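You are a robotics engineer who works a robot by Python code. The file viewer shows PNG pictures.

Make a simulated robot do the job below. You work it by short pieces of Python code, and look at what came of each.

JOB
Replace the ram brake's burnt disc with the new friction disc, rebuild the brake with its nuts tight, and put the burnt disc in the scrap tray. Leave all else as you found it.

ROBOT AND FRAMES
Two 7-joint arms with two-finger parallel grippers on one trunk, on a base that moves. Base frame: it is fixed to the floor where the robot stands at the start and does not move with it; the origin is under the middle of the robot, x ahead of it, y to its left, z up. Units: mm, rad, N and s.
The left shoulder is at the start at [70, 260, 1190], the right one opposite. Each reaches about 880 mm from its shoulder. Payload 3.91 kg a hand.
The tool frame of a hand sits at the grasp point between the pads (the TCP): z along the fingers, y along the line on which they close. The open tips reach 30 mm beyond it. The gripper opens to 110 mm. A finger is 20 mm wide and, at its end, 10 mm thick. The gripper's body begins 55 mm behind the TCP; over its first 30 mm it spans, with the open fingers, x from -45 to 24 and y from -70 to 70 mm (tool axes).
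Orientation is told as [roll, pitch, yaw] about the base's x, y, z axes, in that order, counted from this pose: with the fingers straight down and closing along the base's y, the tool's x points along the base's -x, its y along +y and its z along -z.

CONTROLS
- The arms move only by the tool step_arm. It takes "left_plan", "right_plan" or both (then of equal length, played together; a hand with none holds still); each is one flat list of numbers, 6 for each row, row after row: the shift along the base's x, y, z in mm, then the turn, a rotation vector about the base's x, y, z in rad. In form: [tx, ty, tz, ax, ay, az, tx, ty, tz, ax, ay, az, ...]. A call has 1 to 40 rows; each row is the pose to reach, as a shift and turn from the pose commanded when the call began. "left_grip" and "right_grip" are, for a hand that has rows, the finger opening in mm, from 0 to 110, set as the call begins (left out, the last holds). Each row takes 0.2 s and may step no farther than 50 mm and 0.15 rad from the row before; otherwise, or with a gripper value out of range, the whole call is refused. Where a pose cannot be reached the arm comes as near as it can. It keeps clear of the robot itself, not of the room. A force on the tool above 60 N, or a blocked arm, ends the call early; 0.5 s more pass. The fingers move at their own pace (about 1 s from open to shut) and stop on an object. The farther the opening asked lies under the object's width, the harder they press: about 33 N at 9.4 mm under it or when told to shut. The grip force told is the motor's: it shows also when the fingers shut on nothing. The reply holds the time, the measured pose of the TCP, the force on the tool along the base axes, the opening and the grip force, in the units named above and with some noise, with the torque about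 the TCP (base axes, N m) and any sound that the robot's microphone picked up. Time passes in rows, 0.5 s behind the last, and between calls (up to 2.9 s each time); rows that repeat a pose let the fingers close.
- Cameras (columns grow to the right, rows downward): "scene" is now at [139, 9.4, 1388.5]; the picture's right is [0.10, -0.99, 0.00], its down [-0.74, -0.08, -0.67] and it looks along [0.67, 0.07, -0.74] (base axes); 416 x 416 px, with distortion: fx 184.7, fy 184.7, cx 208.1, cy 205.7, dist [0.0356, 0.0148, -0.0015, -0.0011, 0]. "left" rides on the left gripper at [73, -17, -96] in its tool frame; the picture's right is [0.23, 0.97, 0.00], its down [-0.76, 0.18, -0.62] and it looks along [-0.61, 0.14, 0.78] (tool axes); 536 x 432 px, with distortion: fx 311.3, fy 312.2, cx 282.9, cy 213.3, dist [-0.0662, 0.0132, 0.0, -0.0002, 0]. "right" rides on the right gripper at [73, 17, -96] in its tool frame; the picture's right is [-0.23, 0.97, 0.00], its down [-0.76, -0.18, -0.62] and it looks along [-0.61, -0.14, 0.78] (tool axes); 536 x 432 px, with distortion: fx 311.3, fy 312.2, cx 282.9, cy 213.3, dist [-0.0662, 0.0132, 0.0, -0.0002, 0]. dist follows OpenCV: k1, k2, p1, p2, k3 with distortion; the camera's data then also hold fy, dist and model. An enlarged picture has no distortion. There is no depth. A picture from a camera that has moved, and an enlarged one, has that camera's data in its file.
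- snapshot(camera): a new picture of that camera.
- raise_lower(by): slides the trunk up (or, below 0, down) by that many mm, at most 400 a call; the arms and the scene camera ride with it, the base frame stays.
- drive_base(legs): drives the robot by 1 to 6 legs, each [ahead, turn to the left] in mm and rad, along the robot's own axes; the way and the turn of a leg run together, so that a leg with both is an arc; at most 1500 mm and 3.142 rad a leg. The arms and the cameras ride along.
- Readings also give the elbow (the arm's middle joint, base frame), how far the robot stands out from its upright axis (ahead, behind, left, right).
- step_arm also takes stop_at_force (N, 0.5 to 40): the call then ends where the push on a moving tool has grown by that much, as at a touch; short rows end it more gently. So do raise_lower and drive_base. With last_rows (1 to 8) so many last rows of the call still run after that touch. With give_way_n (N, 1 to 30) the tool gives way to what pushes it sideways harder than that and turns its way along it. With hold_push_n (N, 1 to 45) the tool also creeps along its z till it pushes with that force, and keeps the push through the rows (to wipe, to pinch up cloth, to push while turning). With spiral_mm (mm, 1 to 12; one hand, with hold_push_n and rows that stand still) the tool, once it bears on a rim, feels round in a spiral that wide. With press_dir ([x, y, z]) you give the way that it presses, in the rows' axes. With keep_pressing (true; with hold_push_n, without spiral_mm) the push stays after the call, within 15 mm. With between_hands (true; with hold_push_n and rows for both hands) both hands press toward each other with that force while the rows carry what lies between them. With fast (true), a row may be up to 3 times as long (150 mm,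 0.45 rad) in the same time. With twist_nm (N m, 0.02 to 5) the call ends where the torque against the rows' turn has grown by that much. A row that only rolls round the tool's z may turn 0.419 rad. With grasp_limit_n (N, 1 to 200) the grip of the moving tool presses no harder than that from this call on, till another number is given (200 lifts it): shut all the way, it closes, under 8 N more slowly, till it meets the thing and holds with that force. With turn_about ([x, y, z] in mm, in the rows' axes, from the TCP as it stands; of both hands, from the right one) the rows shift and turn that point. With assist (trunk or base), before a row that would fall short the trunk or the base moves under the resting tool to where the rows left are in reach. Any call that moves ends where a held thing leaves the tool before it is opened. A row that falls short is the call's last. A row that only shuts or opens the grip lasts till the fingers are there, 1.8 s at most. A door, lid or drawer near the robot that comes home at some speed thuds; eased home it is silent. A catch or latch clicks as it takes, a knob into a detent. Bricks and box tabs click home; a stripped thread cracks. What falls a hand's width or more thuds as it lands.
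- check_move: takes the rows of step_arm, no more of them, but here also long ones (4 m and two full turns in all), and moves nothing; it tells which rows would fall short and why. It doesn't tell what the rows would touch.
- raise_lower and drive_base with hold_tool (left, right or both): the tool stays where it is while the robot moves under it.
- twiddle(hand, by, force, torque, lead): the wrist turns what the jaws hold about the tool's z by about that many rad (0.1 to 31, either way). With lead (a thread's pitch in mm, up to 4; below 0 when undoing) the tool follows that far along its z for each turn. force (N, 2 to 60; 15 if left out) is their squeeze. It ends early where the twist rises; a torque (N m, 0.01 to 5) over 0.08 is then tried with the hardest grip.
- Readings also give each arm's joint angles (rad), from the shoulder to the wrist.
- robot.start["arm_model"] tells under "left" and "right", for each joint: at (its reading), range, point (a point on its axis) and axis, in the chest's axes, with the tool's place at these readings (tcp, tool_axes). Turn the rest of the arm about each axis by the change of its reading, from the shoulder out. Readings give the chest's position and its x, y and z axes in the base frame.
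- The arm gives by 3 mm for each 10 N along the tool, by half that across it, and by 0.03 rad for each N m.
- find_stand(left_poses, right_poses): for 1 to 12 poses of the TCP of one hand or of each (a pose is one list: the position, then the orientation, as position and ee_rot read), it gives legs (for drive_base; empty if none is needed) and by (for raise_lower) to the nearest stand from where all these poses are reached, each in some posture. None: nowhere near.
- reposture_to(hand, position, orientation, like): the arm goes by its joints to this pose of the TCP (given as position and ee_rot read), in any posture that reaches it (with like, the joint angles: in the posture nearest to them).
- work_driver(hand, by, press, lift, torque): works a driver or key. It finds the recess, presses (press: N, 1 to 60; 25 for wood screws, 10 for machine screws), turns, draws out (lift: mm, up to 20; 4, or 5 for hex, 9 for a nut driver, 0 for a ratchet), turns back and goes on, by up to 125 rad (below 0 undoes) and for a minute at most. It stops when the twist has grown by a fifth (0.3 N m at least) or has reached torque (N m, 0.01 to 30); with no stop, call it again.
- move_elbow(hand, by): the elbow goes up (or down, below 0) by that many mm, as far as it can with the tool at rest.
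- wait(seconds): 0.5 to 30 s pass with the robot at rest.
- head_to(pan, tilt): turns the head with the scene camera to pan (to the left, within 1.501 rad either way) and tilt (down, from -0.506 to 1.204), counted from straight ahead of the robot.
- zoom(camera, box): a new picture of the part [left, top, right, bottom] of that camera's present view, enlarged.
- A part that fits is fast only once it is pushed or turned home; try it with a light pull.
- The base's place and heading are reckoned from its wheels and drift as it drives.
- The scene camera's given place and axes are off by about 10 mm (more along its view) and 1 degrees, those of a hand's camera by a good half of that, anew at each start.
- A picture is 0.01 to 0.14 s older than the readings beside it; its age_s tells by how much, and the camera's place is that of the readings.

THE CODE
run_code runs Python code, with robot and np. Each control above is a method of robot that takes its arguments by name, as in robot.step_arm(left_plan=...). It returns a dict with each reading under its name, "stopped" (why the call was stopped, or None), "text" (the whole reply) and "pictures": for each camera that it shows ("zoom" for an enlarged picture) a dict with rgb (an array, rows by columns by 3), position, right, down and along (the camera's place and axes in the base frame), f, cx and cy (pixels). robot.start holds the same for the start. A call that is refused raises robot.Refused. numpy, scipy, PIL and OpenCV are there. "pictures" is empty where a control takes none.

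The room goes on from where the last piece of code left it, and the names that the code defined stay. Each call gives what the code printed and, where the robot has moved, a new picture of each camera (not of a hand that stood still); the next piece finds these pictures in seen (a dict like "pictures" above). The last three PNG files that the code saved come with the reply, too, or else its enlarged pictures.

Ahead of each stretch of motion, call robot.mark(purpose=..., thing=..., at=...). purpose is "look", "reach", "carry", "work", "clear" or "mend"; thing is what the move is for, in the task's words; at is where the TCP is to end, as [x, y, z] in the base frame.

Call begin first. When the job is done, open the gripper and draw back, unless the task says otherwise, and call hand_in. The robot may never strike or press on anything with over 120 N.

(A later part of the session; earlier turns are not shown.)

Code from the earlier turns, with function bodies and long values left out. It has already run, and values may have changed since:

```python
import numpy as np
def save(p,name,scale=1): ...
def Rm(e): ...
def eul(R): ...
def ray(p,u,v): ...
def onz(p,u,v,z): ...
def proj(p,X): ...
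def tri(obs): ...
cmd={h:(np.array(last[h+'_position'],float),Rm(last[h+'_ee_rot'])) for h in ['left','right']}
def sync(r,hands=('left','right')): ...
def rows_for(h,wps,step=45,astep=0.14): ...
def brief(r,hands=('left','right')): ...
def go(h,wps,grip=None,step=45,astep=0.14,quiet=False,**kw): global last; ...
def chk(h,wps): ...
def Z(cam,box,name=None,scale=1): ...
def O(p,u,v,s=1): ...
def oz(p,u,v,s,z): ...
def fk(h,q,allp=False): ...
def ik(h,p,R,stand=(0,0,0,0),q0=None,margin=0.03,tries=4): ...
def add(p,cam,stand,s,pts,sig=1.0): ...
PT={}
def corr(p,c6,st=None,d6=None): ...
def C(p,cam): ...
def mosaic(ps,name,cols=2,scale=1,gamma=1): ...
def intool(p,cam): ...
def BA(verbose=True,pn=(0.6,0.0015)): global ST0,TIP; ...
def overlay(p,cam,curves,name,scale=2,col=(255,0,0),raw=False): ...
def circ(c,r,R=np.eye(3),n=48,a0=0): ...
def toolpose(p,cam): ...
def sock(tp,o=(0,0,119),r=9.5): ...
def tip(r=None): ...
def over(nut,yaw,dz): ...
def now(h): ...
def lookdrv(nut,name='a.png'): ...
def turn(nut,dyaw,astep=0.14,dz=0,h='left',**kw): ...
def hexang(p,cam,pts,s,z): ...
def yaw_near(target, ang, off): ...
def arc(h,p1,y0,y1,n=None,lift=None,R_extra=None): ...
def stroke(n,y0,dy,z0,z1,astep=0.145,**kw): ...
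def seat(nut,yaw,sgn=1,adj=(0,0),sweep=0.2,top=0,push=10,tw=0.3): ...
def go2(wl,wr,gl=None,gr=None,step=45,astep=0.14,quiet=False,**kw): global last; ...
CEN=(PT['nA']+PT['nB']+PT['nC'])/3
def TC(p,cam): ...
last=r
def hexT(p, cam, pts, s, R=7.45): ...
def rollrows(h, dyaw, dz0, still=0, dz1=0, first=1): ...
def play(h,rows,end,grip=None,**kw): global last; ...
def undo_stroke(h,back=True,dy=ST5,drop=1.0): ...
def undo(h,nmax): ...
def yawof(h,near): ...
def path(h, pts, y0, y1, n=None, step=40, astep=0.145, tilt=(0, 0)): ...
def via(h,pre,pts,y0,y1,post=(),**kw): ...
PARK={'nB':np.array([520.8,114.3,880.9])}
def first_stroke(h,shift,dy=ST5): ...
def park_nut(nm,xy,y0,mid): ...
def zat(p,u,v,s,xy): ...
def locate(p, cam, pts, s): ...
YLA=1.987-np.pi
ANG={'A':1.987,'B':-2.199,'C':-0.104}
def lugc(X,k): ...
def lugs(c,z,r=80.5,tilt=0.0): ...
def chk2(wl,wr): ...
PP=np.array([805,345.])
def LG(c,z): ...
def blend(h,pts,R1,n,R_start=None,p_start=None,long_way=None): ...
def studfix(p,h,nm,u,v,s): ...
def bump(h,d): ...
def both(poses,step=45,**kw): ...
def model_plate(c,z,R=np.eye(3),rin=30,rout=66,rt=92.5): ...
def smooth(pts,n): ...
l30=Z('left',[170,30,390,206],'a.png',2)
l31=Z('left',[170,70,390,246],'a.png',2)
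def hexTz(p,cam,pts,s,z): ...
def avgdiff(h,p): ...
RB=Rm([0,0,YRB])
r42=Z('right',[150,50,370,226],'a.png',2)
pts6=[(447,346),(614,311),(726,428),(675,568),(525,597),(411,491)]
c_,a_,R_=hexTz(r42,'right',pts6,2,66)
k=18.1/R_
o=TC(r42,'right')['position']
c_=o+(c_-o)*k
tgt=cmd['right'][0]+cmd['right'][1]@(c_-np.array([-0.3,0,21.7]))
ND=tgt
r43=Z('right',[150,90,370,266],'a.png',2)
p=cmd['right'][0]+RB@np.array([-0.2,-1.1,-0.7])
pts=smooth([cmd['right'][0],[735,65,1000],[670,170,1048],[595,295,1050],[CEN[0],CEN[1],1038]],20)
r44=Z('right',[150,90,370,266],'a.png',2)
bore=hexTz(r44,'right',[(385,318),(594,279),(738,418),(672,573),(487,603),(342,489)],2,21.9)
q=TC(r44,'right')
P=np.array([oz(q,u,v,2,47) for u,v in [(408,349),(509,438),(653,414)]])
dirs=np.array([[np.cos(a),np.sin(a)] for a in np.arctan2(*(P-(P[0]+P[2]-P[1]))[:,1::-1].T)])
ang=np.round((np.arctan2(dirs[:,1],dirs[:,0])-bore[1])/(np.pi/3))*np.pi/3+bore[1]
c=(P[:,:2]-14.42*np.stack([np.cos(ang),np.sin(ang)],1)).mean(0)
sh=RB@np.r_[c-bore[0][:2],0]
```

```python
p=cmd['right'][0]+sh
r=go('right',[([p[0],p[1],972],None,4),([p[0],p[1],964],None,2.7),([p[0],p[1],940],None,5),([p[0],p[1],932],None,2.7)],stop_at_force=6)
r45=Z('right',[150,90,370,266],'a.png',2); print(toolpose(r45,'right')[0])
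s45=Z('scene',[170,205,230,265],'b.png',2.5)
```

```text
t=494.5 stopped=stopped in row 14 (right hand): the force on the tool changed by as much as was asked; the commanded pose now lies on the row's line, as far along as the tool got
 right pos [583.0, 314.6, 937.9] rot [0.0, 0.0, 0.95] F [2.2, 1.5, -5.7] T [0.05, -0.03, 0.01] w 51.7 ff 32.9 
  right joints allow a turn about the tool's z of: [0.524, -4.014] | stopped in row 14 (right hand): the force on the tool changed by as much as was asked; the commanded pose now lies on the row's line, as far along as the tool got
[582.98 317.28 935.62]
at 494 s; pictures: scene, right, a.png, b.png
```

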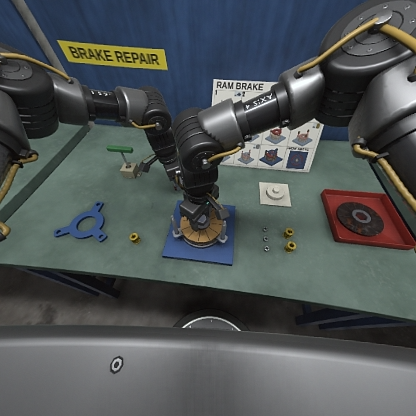

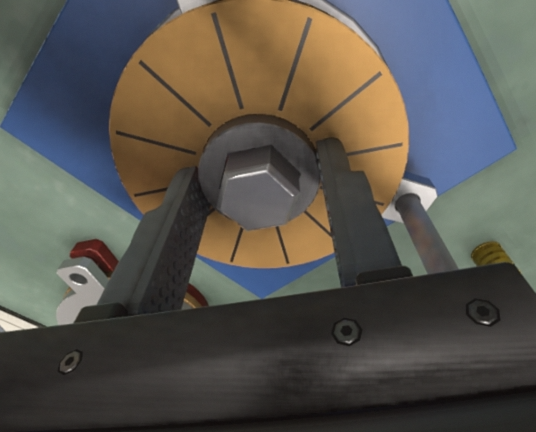

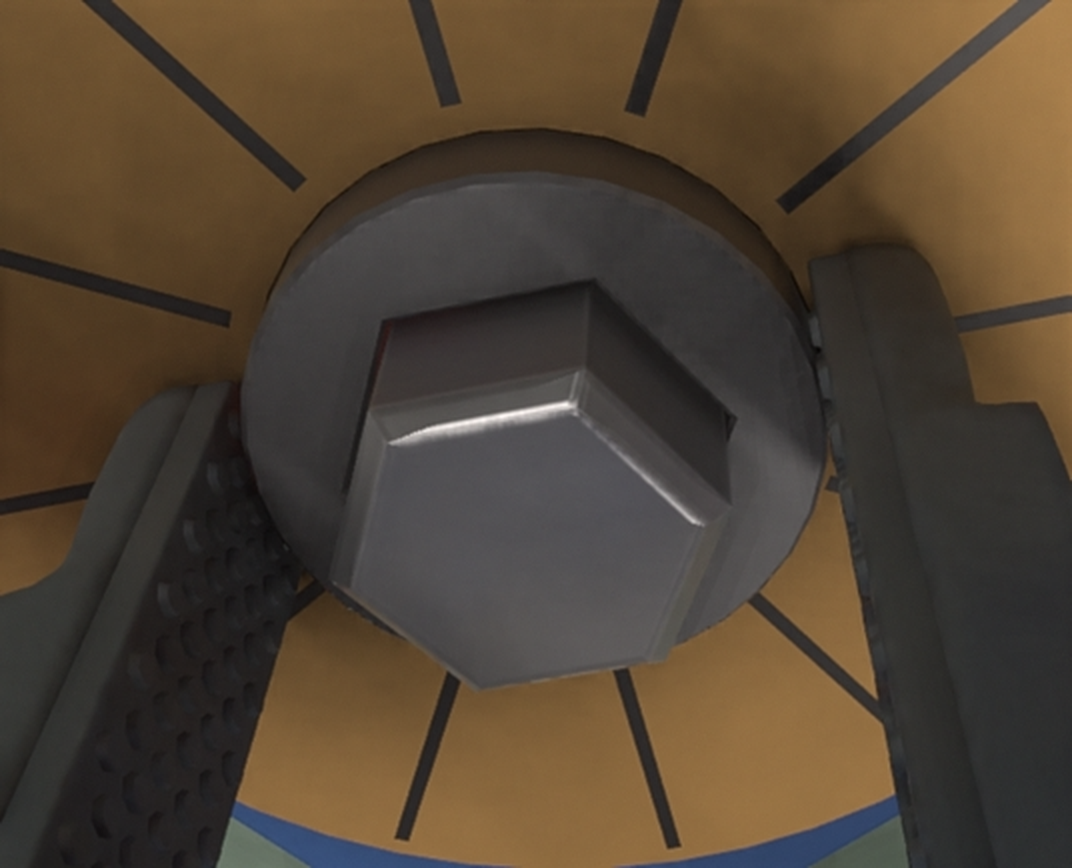

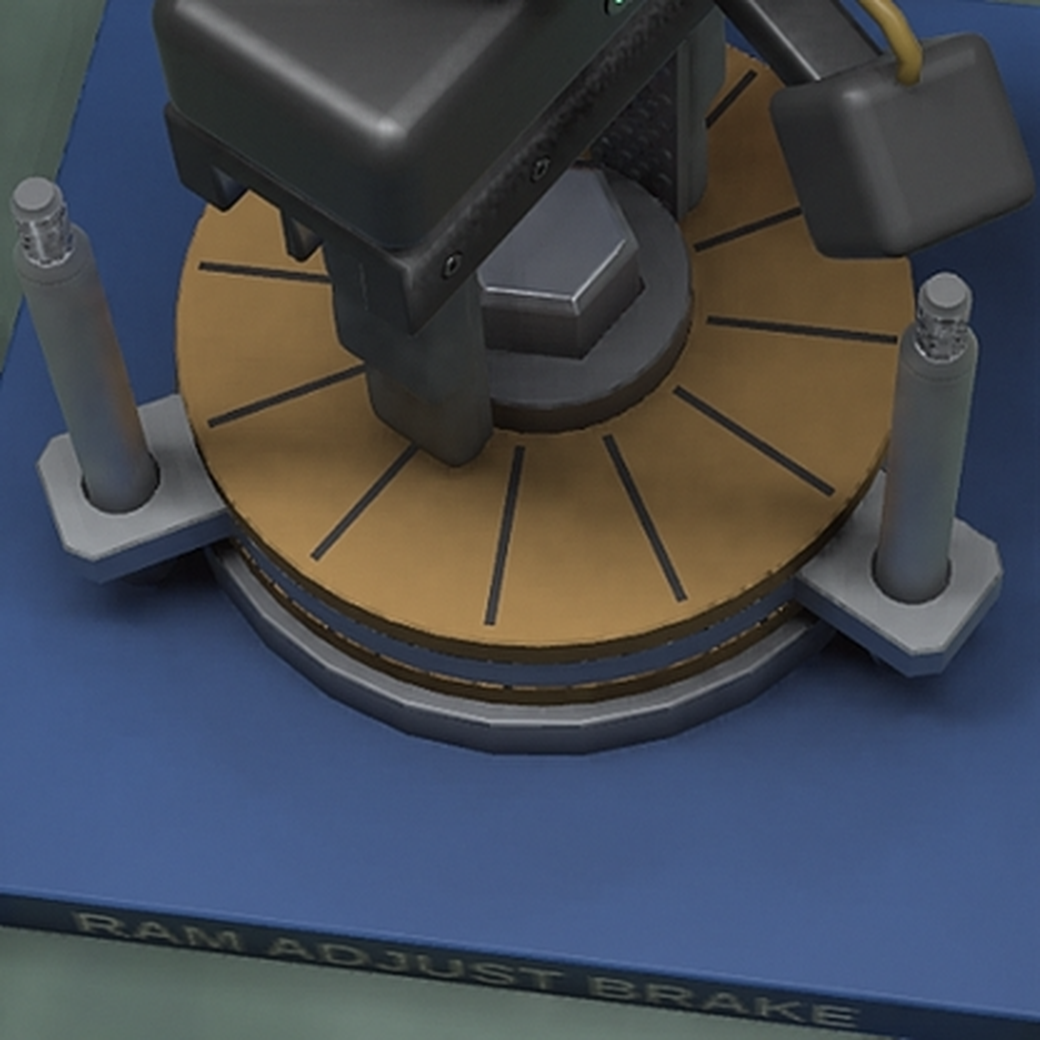

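```python
cmd['right']=(np.array([p[0],p[1],936.9]),RB)
p=cmd['right'][0]-[0,0,1.0]
robot.mark(purpose='clear',thing='new friction disc',at=(p+[0,0,95]).tolist())
r=go('right',[(p,None),(p,None),(p,None),(p+[0,0,95],None,24)],grip=64)
g=LG(PP,870.6)
robot.mark(purpose='reach',thing='upper steel plate, by its two front lugs',at=g['right'][0].tolist())
wr=blend('right',[[660,285,1048],[745,276,1010],g['right'][0]+[0,0,30]],g['right'][1],12)
r=go('right',wr,grip=42)
r46=Z('right',[170,70,370,230],'b.png',1.5); l46=Z('left',[170,70,370,230],'a.png',1.5)
```

```text
t=496.2 stopped=None
 right pos [581.9, 315.3, 1032.6] rot [-0.001, -0.003, 0.951] F [-0.3, -0.2, -1.3] T [0.0, 0.02, -0.01] w 63.5 ff 0.0 
  right joints allow a turn about the tool's z of: [0.524, -4.712]
t=499.3 stopped=None
 right pos [756.3, 279.3, 929.7] rot [-0.002, -0.081, 0.951] F [0.9, -0.1, 0.2] T [0.0, 0.0, 0.0] w 41.7 ff 0.0 
  right joints allow a turn about the tool's z of: [1.222, -5.236]
at 499 s; pictures: scene, right, b.png, a.png
```

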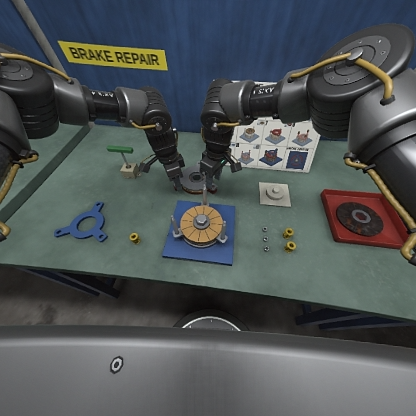

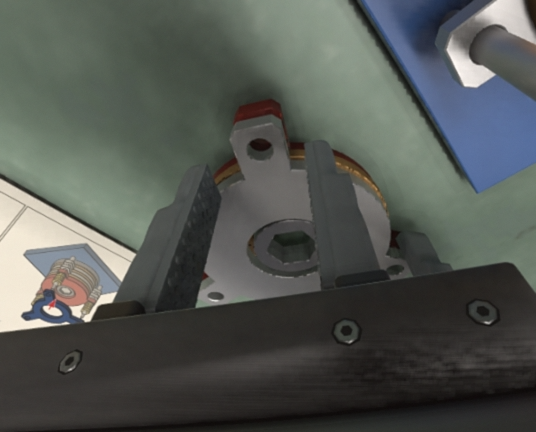

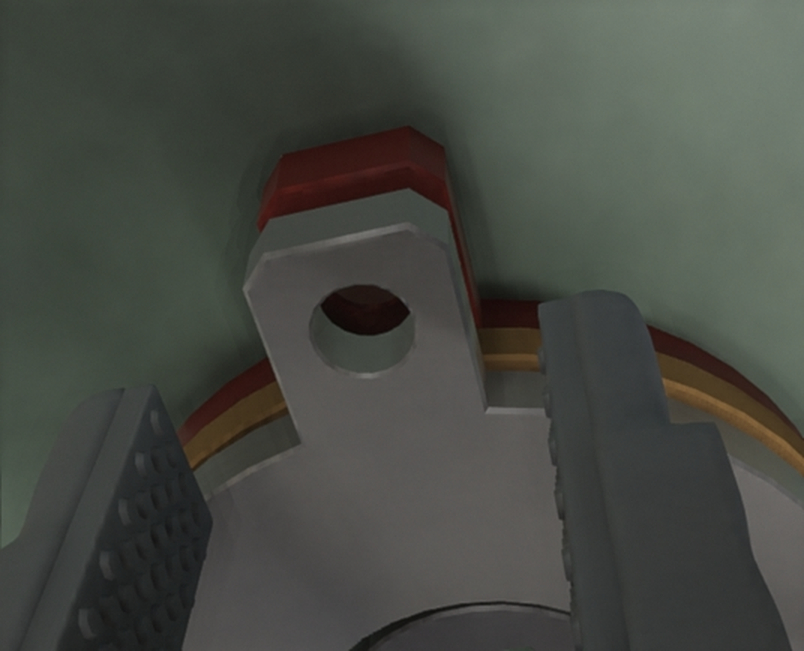

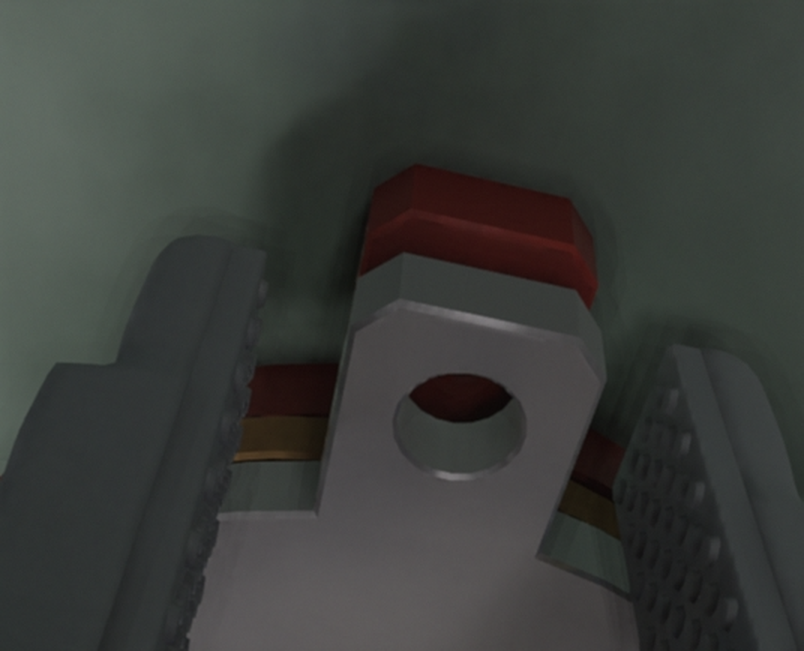

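```python
def ellc(p,h,pts,s,z):
    P=np.array([oz(C(p,h),u,v,s,z) for u,v in pts])[:,:2]
    A=np.c_[2*P,np.ones(len(P))]; x=np.linalg.lstsq(A,(P**2).sum(1),rcond=None)[0]; return x[:2],np.sqrt(x[2]+x[:2]@x[:2])
def holefix(p,h,pts,s,z,c):
    k='A' if h=='left' else 'B'; nom=np.array(c[:2])+80*np.array([np.cos(ANG[k]),np.sin(ANG[k])])
    X,r_=ellc(p,h,pts,s,z); tp=toolpose(p,h)[0]
    d=np.r_[tp[:2]+nom-X-cmd[h][0][:2],0]; print(h,'hole',X,'r',round(r_,2),'nom',nom,'d',d,'z read',tp[2]-cmd[h][0][2]); return d
dr=holefix(r46,'right',[(310,330),(416,325),(365,284),(362,377)],1.5,880,PP)
dl=holefix(l46,'left',[(393,425),(526,428),(462,374),(458,480)],1.5,880,PP)
bump('left',0.8*dl); bump('right',0.8*dr)
gl_=LG(PP,870.4)
r=go2([gl_['left']],[(gl_['right'][0]+[0,0,10],None,12),(gl_['right'][0],None,6),(gl_['right'][0],None)])
r=both([gl_],gl=0,gr=0,grasp_limit_n=200)
robot.mark(purpose='carry',thing='upper steel plate onto the studs',at=LG(CEN,907)['right'][0].tolist())
r=both([(LG(PP,886),4),(LG(PP,900),7)],stop_at_force=14)
```

```text
right hole [758.71 279.86] r 6.65 nom [757.98 280.27] d [-1.09 -0.08  0.  ] z read -1.9415359087188335
left hole [772.52 416.91] r 6.8 nom [772.66 418.17] d [-1.04  0.15  0.  ] z read -0.90274515365752
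t=500.4 stopped=None
 left pos [772.8, 420.2, 898.5] rot [0.003, -0.087, -1.155] F [-0.2, 0.4, 0.1] T [0.01, 0.0, 0.03] w 41.5 ff 0.1
 right pos [757.9, 279.3, 900.9] rot [-0.002, -0.079, 0.951] F [0.6, 0.2, 1.3] T [-0.02, 0.01, 0.01] w 41.7 ff 0.0 
  left joints allow a turn about the tool's z of: [4.712, -1.571] | right joints allow a turn about the tool's z of: [1.396, -5.236]
t=501.3 stopped=None
 left pos [772.4, 420.2, 898.5] rot [0.003, -0.085, -1.155] F [-0.1, 2.4, -0.3] T [0.04, -0.12, 0.06] w 25.8 ff 33.4
 right pos [757.1, 279.2, 899.6] rot [0.001, -0.078, 0.948] F [-0.3, -2.4, 0.0] T [-0.01, -0.02, -0.04] w 25.9 ff 33.1 
  left joints allow a turn about the tool's z of: [4.712, -1.571] | right joints allow a turn about the tool's z of: [1.396, -5.236]
 mean [-0.06, 0.84, 0.49] [-0.27, -0.9, 0.36]
t=503.1 stopped=None
 left pos [772.9, 419.3, 928.8] rot [-0.006, -0.081, -1.147] F [1.3, 0.2, -4.7] T [0.1, 0.16, 0.19] w 25.8 ff 32.8
 right pos [758.4, 278.1, 930.2] rot [0.004, -0.075, 0.95] F [-1.4, -0.8, -4.9] T [-0.05, 0.19, 0.03] w 25.9 ff 33.2 
  left joints allow a turn about the tool's z of: [4.887, -1.571] | right joints allow a turn about the tool's z of: [1.222, -5.236]
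at 503 s; pictures: scene, right, left
```

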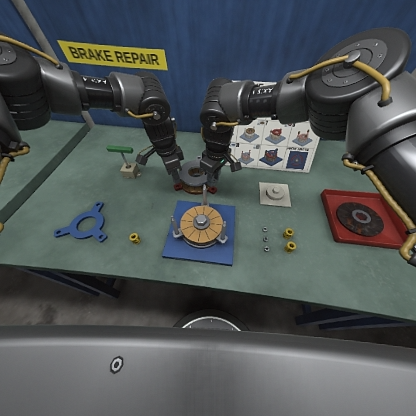

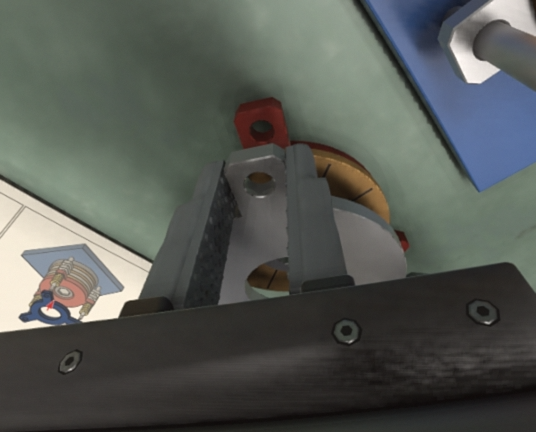

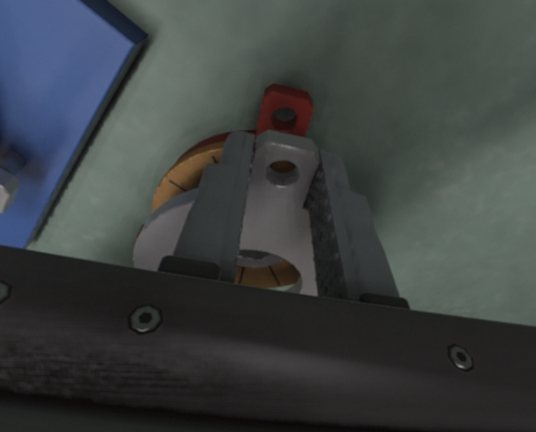

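```python
pts=smooth([[PP[0],PP[1],900],[PP[0],PP[1],950],[785,343,1000],[700,332,1012],[600,318,1008],[CEN[0],CEN[1],1000]],21)
r=both([(LG(p,p[2]),49) for p in pts]+[LG(CEN,1000)])
def overstuds(z):
    l=Z('left',[220,90,340,200]); r_=Z('right',[200,100,320,210]); s=Z('scene',[186,165,222,201])
    a=overlay(l,'left',[[PT['nA']]],None,1.3); b=overlay(r_,'right',[[PT['nB']]],None,1.3); c=overlay(s,'scene',model_plate(CEN,z)+[[PT['nC']]],None,1.35,col=(255,255,0))
    mosaic([a,b,c],'a.png',cols=3); return l,r_,s
l47,r47,s47=overstuds(1007)
```

```text
t=507.7 stopped=None
 left pos [548.8, 389.9, 1029.0] rot [-0.004, -0.087, -1.149] F [-0.2, 2.5, -5.7] T [-0.16, 0.3, 0.25] w 25.8 ff 33.1
 right pos [533.4, 248.8, 1030.8] rot [0.006, -0.087, 0.946] F [-0.7, -1.2, -4.6] T [0.18, 0.12, -0.21] w 25.9 ff 32.6 
  left joints allow a turn about the tool's z of: [5.411, -0.524] | right joints allow a turn about the tool's z of: [0.175, -5.76]
at 508 s; pictures: scene, right, left
```

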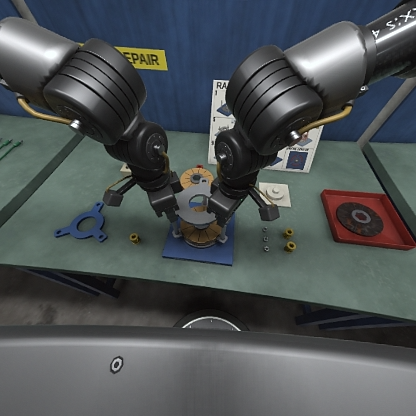

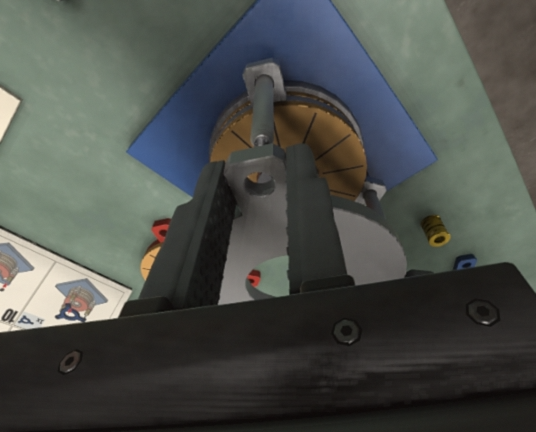

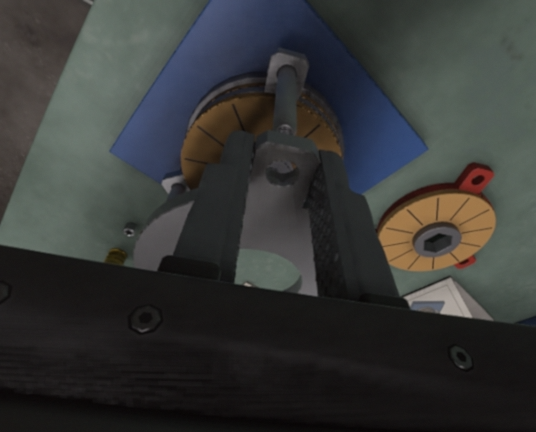

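View /workdir/runs/start0/a.png

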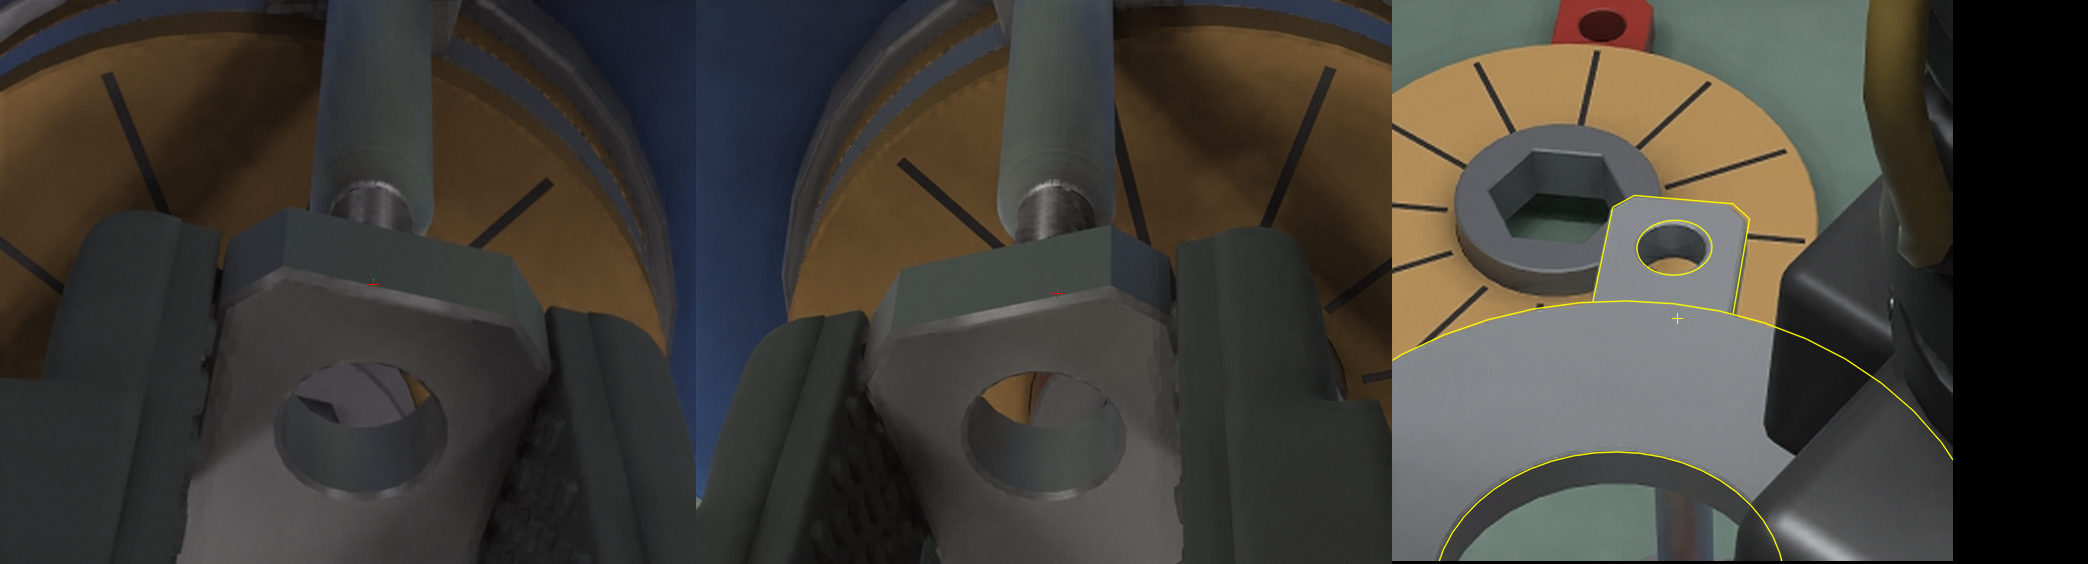

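```python
XA,_=ellc(l47,'left',[(275,430),(447,430),(365,362),(358,501)],1.3,1008.3); XB,_=ellc(r47,'right',[(265,437),(430,437),(350,369),(347,501)],1.3,1008.8)
print(XA-PT['nA'][:2],XB-PT['nB'][:2])
e=((XA-PT['nA'][:2])+(XB-PT['nB'][:2]))/2
CS=CEN[:2]-0.6*e
if np.linalg.norm(e)<2.5:
    r=both([(LG(CS,994),6),(LG(CS,966),3.5),(LG(CS,930),5),(LG(CS,903),3.5)],stop_at_force=8)
s48=Z('scene',[165,175,240,250],'a.png',2.5)
```

```text
[ 0.45 -1.4 ] [ 0.73 -0.32]
synced left 2.152884875694459
synced right 3.7718613572650512
t=513.7 stopped=stopped in row 26 (left hand): the force on the tool changed by as much as was asked; the commanded pose now lies on the row's line, as far along as the tool got
 left pos [551.0, 389.2, 934.0] rot [0.008, -0.093, -1.155] F [0.6, -0.8, -0.9] T [0.0, -0.03, 0.37] w 25.8 ff 32.7
 right pos [535.8, 249.3, 936.4] rot [-0.003, -0.091, 0.948] F [-2.0, -0.2, -3.9] T [-0.06, 0.11, -0.24] w 25.9 ff 33.2 
  left joints allow a turn about the tool's z of: [5.236, -0.524] | right joints allow a turn about the tool's z of: [0.349, -5.76] | stopped in row 26 (left hand): the force on the tool changed by as much as was asked; the commanded pose now lies on the row's line, as far along as the tool got
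at 514 s; pictures: scene, right, left, a.png
```

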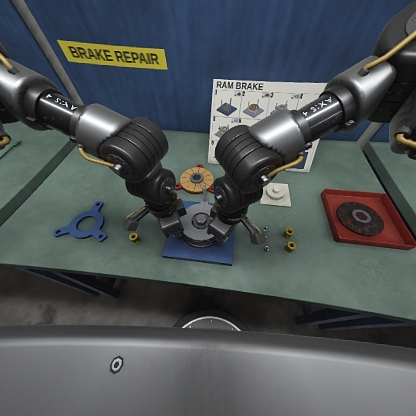

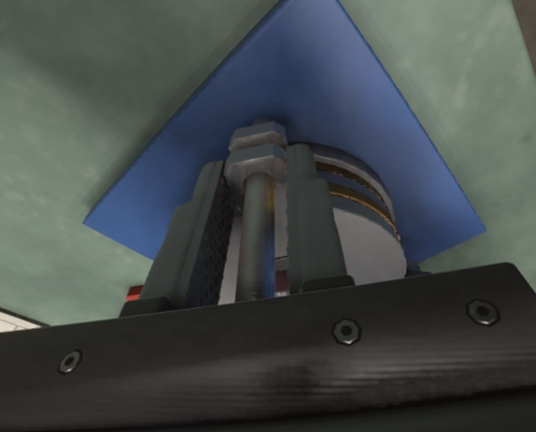

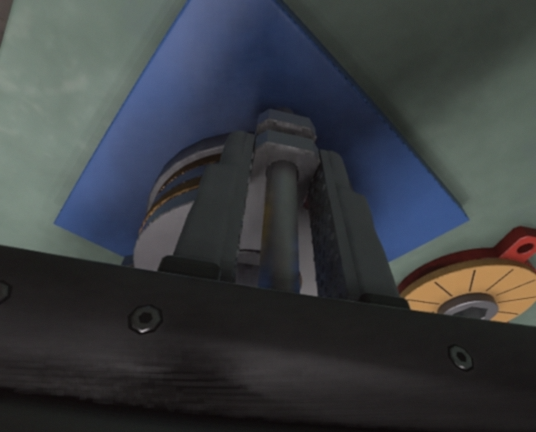

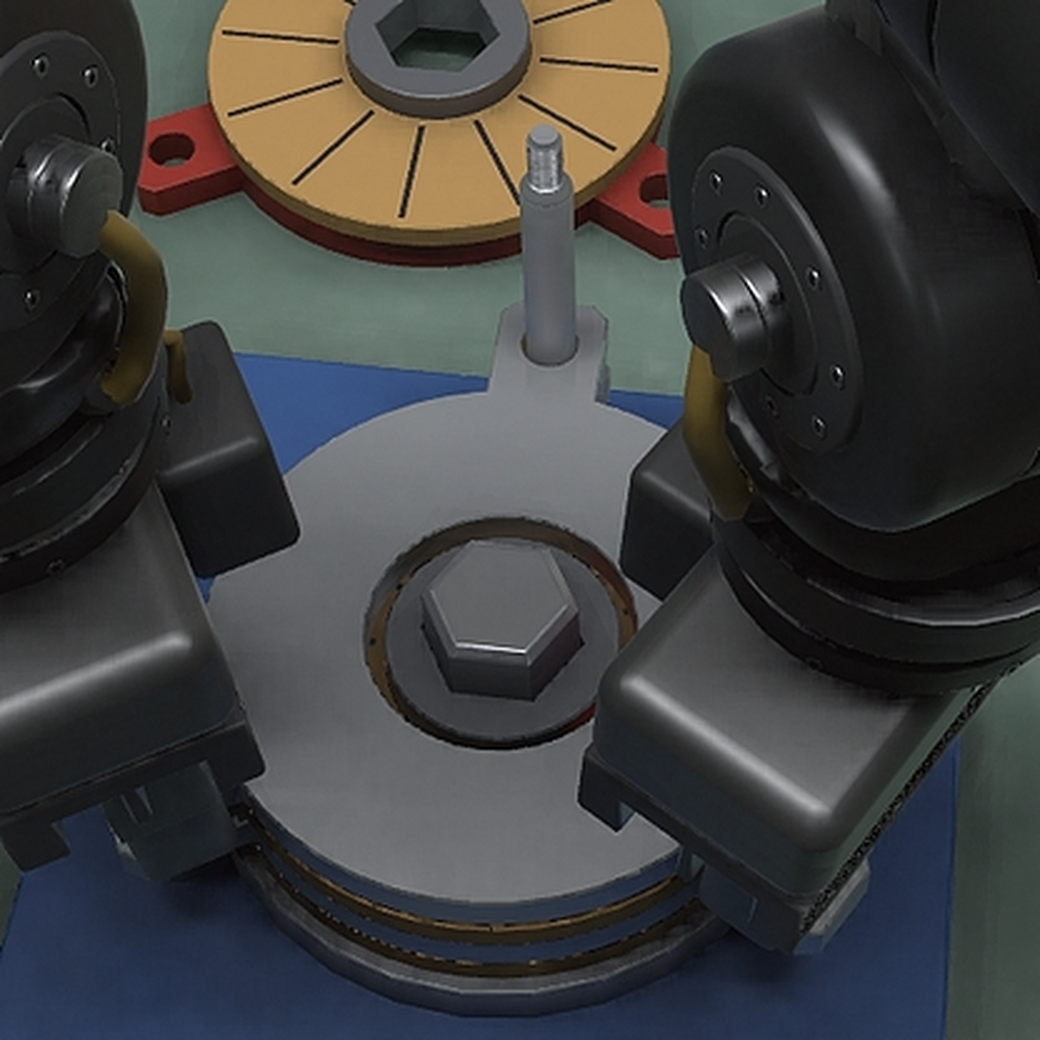

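```python
g=LG(CS,906.0); cmd['left']=(g['left'][0]+[0,-0.3,-0.6],g['left'][1]); cmd['right']=(g['right'][0]+[0,-0.3,0.6],g['right'][1])
robot.mark(purpose='clear',thing='upper steel plate',at=LG(CEN,1000)['right'][0].tolist())
r=both([g,g,g,(LG(CEN,1000),19)],gl=42,gr=42)
HD=PARK['disc']
robot.mark(purpose='reach',thing='top friction disc',at=HD.tolist())
wl=blend('left',[[660,385,1050],[780,352,1015],HD+[0,0,45]],Rm([0,0,YLA]),14)
wr=blend('right',[[560,160,1045],[600,90,1045]],cmd['right'][1],8)
r=go2(wl,wr,gl=66)
l49=Z('left',[170,30,390,206],'a.png',2)
s49=Z('scene',[165,195,240,270],'b.png',2.5)
```

```text
t=516.0 stopped=None
 left pos [549.8, 390.9, 1031.1] rot [0.002, -0.089, -1.157] F [1.0, 0.1, 0.3] T [0.0, -0.01, 0.02] w 41.7 ff 0.0
 right pos [534.9, 248.3, 1028.6] rot [-0.001, -0.079, 0.945] F [-0.2, 1.1, 0.1] T [-0.01, 0.01, 0.0] w 41.7 ff 0.1 
  left joints allow a turn about the tool's z of: [5.411, -0.524] | right joints allow a turn about the tool's z of: [0.175, -5.76]
t=519.3 stopped=None
 left pos [807.0, 345.5, 947.0] rot [-0.002, -0.009, -1.16] F [0.4, 0.9, -0.1] T [0.0, 0.01, 0.01] w 65.7 ff 0.1
 right pos [601.1, 89.6, 1045.2] rot [0.0, -0.079, 0.947] F [-0.2, 0.2, 0.0] T [-0.02, 0.01, 0.01] w 41.7 ff 0.0 
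  left joints allow a turn about the tool's z of: [4.712, -1.745] | right joints allow a turn about the tool's z of: [0.698, -5.236]
at 519 s; pictures: scene, right, left, a.png, b.png
```

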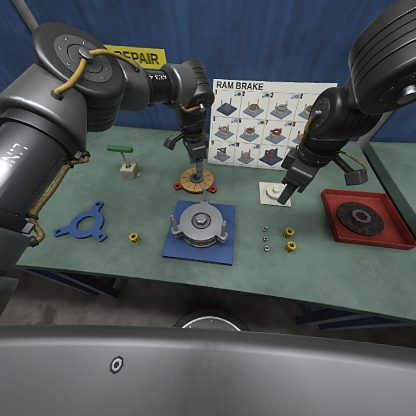

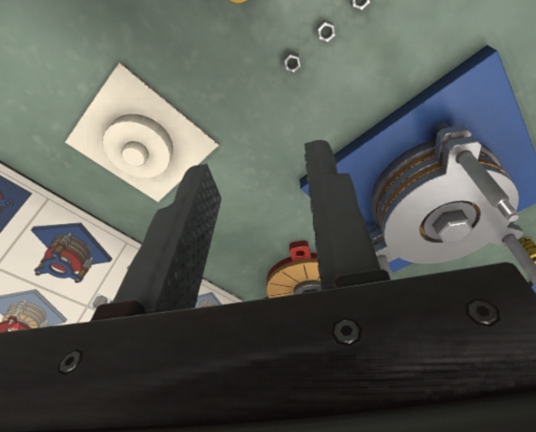

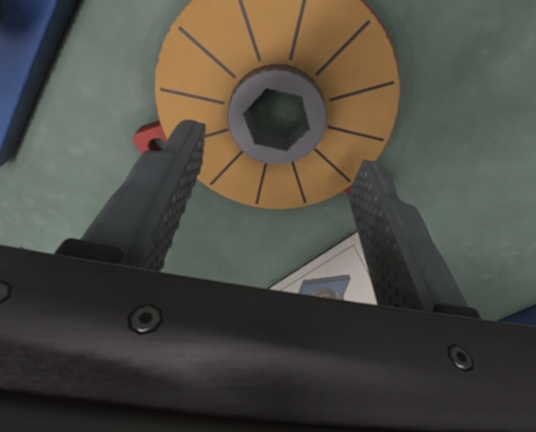

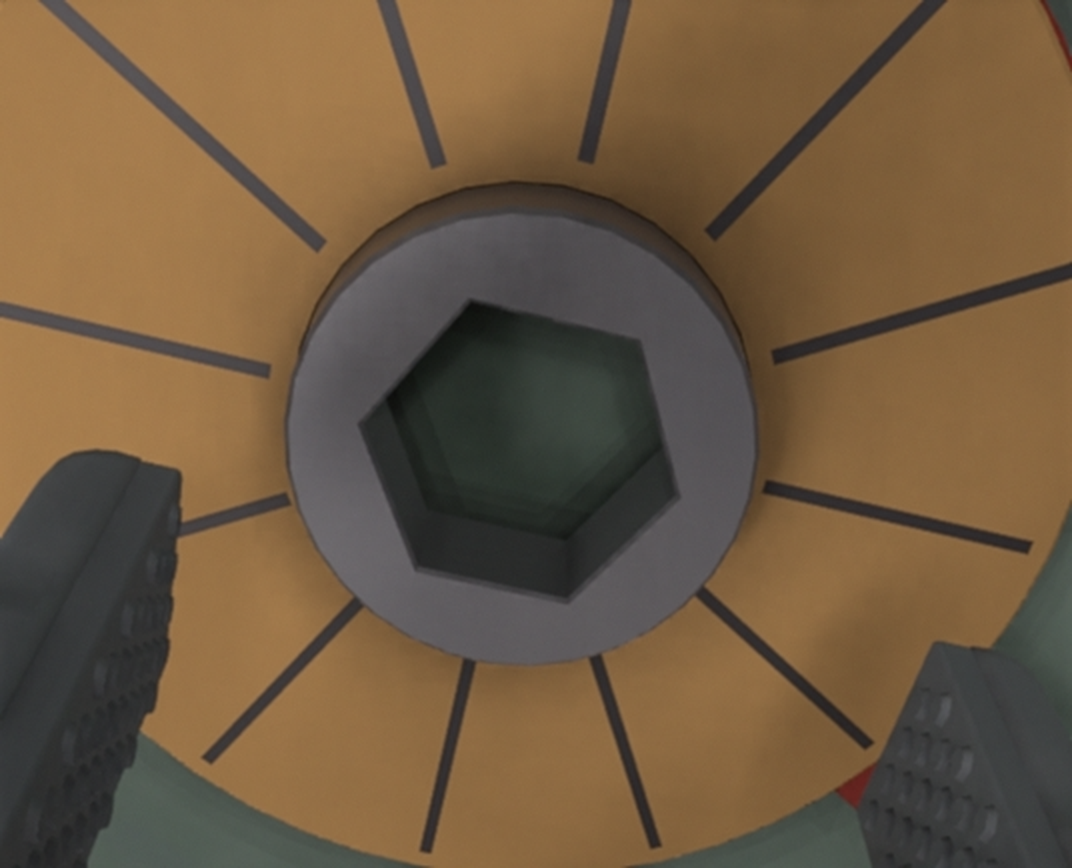

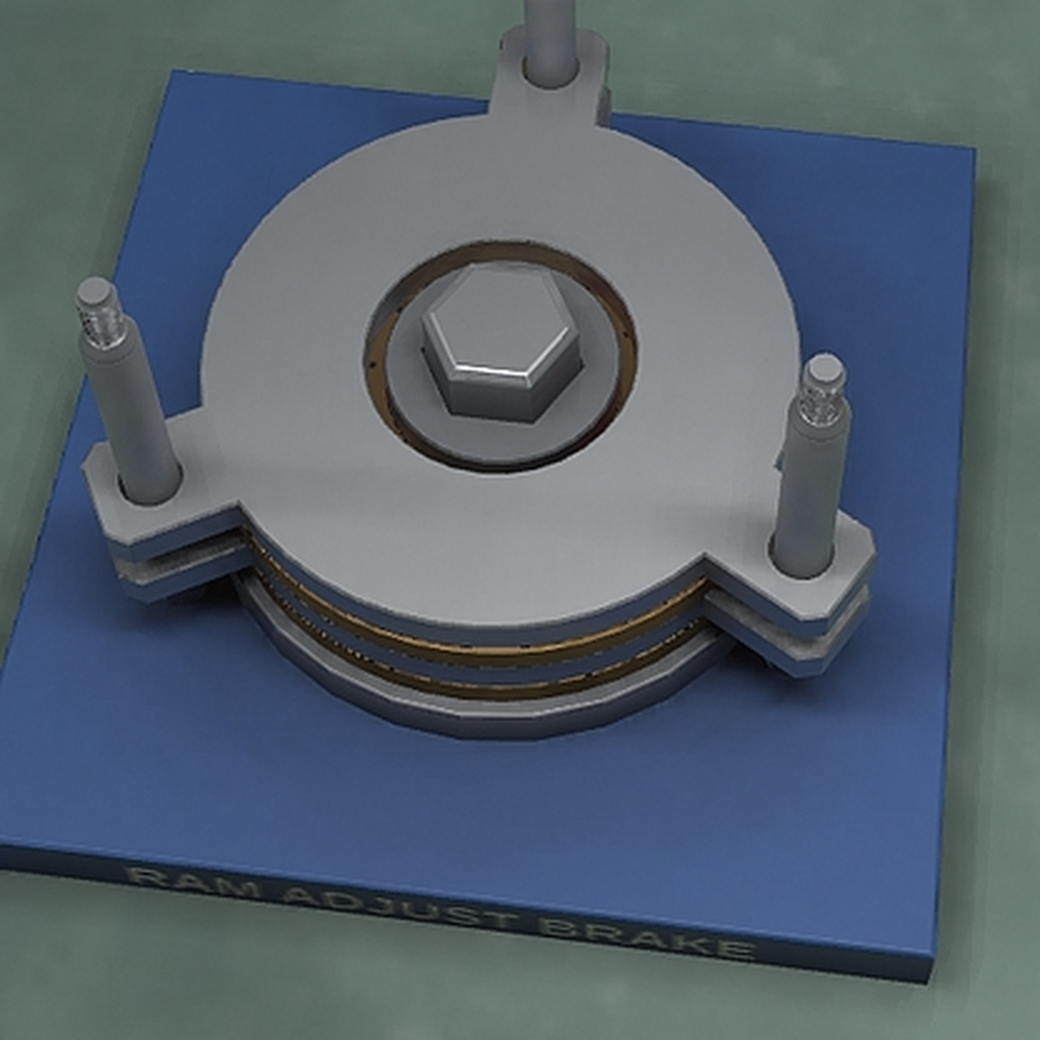

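```python
a_,R_,c_=hexang(l49,'left',[(469,297),(641,339),(681,497),(568,604),(413,571),(358,423)],2,879); tp=toolpose(l49,'left'); print(a_,R_,c_,tp[0],eul(tp[1])*1000)
cmd['left']=(np.r_[tp[0][:2]+PP-c_[:2],(tp[0][2]+947+946.3)/3],Rm([-0.002,-0.008,-1.159])); print(cmd['left'][0])
RL_=Rm([0,0,YLA])
r=go('left',[(HD+[0,0,7],RL_,20)])
r=go('left',[(HD+[0,0,-5],None,2.5)],stop_at_force=3)
zt=(now('left')[0][2]+r['left_position'][2])/2; print(zt)
cmd['left']=(np.r_[HD[:2],zt],RL_); p=cmd['left'][0]+[0,0,0.7]
r=go('left',[(p,None),(p,None)],grip=0,grasp_limit_n=200)
robot.mark(purpose='carry',thing='top friction disc onto the shaft',at=[CEN[0],CEN[1],955])
pts=smooth([p+[0,0,14],[PP[0],PP[1],970],[785,343,1025],[700,332,1048],[600,318,1046],[CEN[0],CEN[1],1036]],19)
r=go('left',[(p+[0,0,14],None,7)]+[(q,None,49) for q in pts]+[([CEN[0],CEN[1],1030],None),([CEN[0],CEN[1],979],None,11),([CEN[0],CEN[1],979],None)])
l50=Z('left',[170,70,390,246],'a.png',2); print(toolpose(l50,'left')[0])
```

```text
0.41387750719706995 18.21385934266598 [802.15 344.72 879.  ] [805.9  344.93 946.87] [   -0.24    -7.87 -1158.56]
[808.76 345.21 946.72]
t=520.1 stopped=None
 left pos [802.2, 345.9, 908.5] rot [0.004, -0.001, -1.151] F [0.4, 1.2, -0.1] T [-0.02, 0.01, 0.02] w 65.7 ff 0.0 
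  left joints allow a turn about the tool's z of: [4.712, -1.745]
t=521.8 stopped=stopped in row 5 (left hand): the force on the tool changed by as much as was asked; the commanded pose now lies on the row's line, as far along as the tool got
 left pos [801.5, 346.2, 899.2] rot [0.002, -0.001, -1.151] F [-0.4, -0.1, 1.6] T [-0.01, 0.04, 0.0] w 65.7 ff 0.3 
  left joints allow a turn about the tool's z of: [4.712, -1.745] | stopped in row 5 (left hand): the force on the tool changed by as much as was asked; the commanded pose now lies on the row's line, as far along as the tool got
899.6169535923152
t=522.9 stopped=None
 left pos [800.8, 345.6, 899.1] rot [0.002, -0.001, -1.151] F [-2.0, 0.2, 0.4] T [0.16, -0.2, 0.08] w 51.9 ff 32.5 
  left joints allow a turn about the tool's z of: [4.712, -1.745]
t=528.7 stopped=None
 left pos [579.2, 315.6, 980.8] rot [0.002, -0.001, -1.151] F [0.1, 0.0, -4.3] T [0.02, 0.0, 0.01] w 51.9 ff 32.4 
  left joints allow a turn about the tool's z of: [5.411, -0.524]
[578.57 315.91 979.95]
at 529 s; pictures: scene, left, a.png
```

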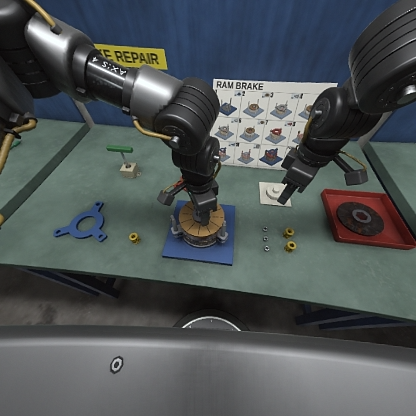

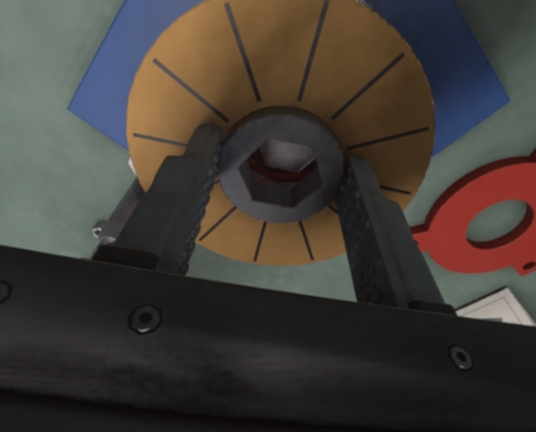

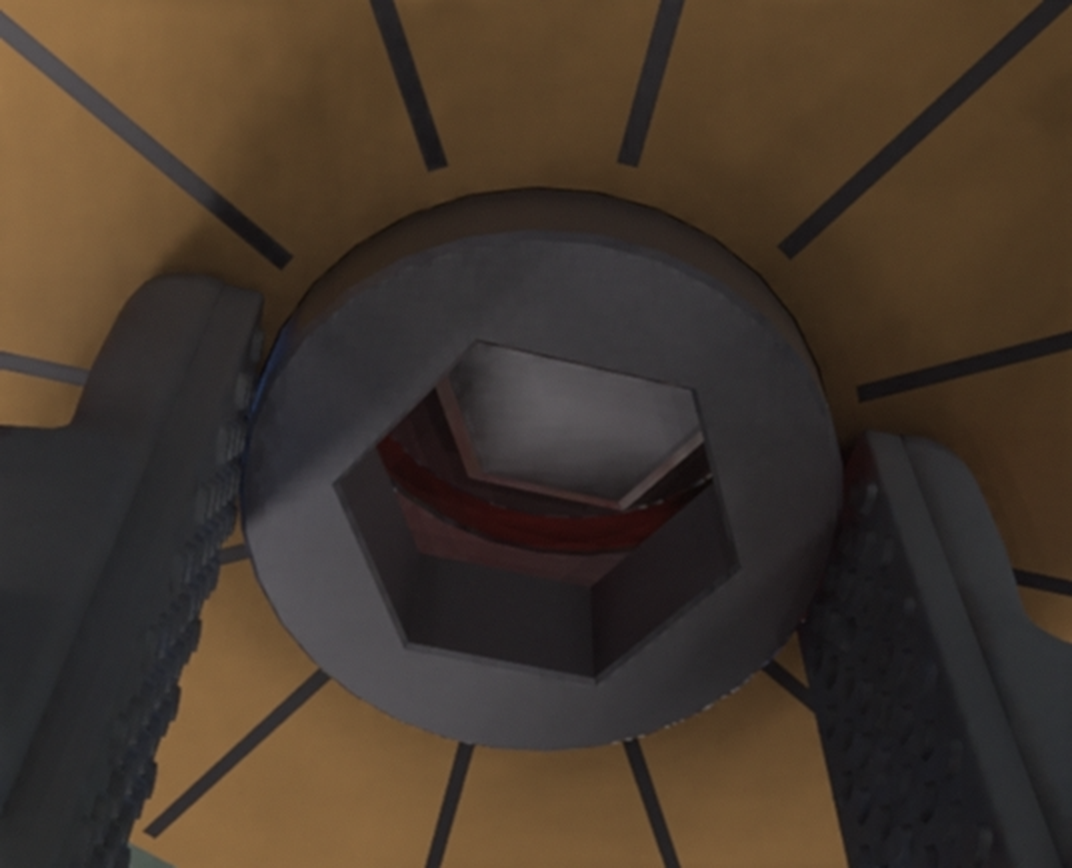

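```python
bore=hexTz(l50,'left',[(478,340),(696,388),(742,569),(597,685),(405,647),(332,483)],2,21.9); print(bore)
q=TC(l50,'left'); P=np.array([oz(q,u,v,2,48) for u,v in [(481,468),(620,497)]]); print(P,np.linalg.norm(P[0]-P[1]))
c=P.mean(0)[:2]+np.array([14.42*np.cos(np.pi/6),0]); print(c)
sh=RL_@np.r_[c-bore[0][:2],0]; print('shift',sh)
tp=toolpose(l50,'left'); print('by reading',CEN[:2]-((tp[0]+np.array(last['left_position']))/2+RL_@bore[0])[:2])
```

```text
(array([-2.11,  0.04, 21.9 ]), np.float64(-0.5197728392684094), np.float64(18.181382306265856))
[[-12.54  -4.16  48.  ]
 [-12.49  10.84  48.  ]] 14.998861781768044
[-0.03  3.34]
shift [2.17 3.24 0.  ]
by reading [2.94 1.41]
at 529 s; pictures: none, as the robot has not moved
```

```python
A30=[(528,252),(644,280),(594,474),(486,446),(452,343)]; A31=[(513,332),(686,371),(607,615),(447,585),(399,449)]
for zs in (930,931,932,933,934):
    P=np.array([oz(TC(l30,'left'),u,v,2,1029.6-zs) for u,v in A30]); Q=np.array([oz(TC(l31,'left'),u,v,2,954.5-zs) for u,v in A31])
    print(zs,np.linalg.norm(P[0]-P[2])/2,np.linalg.norm(P[1]-P[3])/2,'|',np.linalg.norm(Q[0]-Q[2])/2,np.linalg.norm(Q[1]-Q[3])/2, 'centre31',(Q[0]+Q[1]+Q[2]+Q[3])/4)
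print(locate(seen['left'],'left',dict(bFR=(67,107),bBL=(511,100),nB=(99,233)),1))
l51=Z('left',[240,130,330,202],'a.png',2)
s51=Z('scene',[165,185,240,260]); overlay(s51,'scene',[circ([CEN[0],CEN[1],980.3-31],66),circ([CEN[0],CEN[1],980.3-21.5],26)]+[[PT[n]] for n in ('nA','nB','nC')],'b.png',2.5);
```

```text
930 14.623006924018407 14.439161899711136 | 14.611750141323792 14.814101132780753 centre31 [ 1.    1.08 24.5 ]
931 14.545052374792888 14.362187419500957 | 14.48184915808394 14.682401214266507 centre31 [ 1.57  0.93 23.5 ]
932 14.467097825567372 14.285212939290766 | 14.351948174844095 14.550701295752267 centre31 [ 2.13  0.79 22.5 ]
933 14.389143276341846 14.208238459080581 | 14.22204719160424 14.419001377238029 centre31 [ 2.7   0.65 21.5 ]
934 14.31118872711633 14.131263978870395 | 14.09214620836439 14.287301458723785 centre31 [ 3.27  0.5  20.5 ]
resid [3.9, 5.2, 7.9] read [578.57 315.91 979.95] rot [    1.75    -0.25 -1148.82]
[580.27 313.15 984.97]
at 529 s; pictures: a.png, b.png
```

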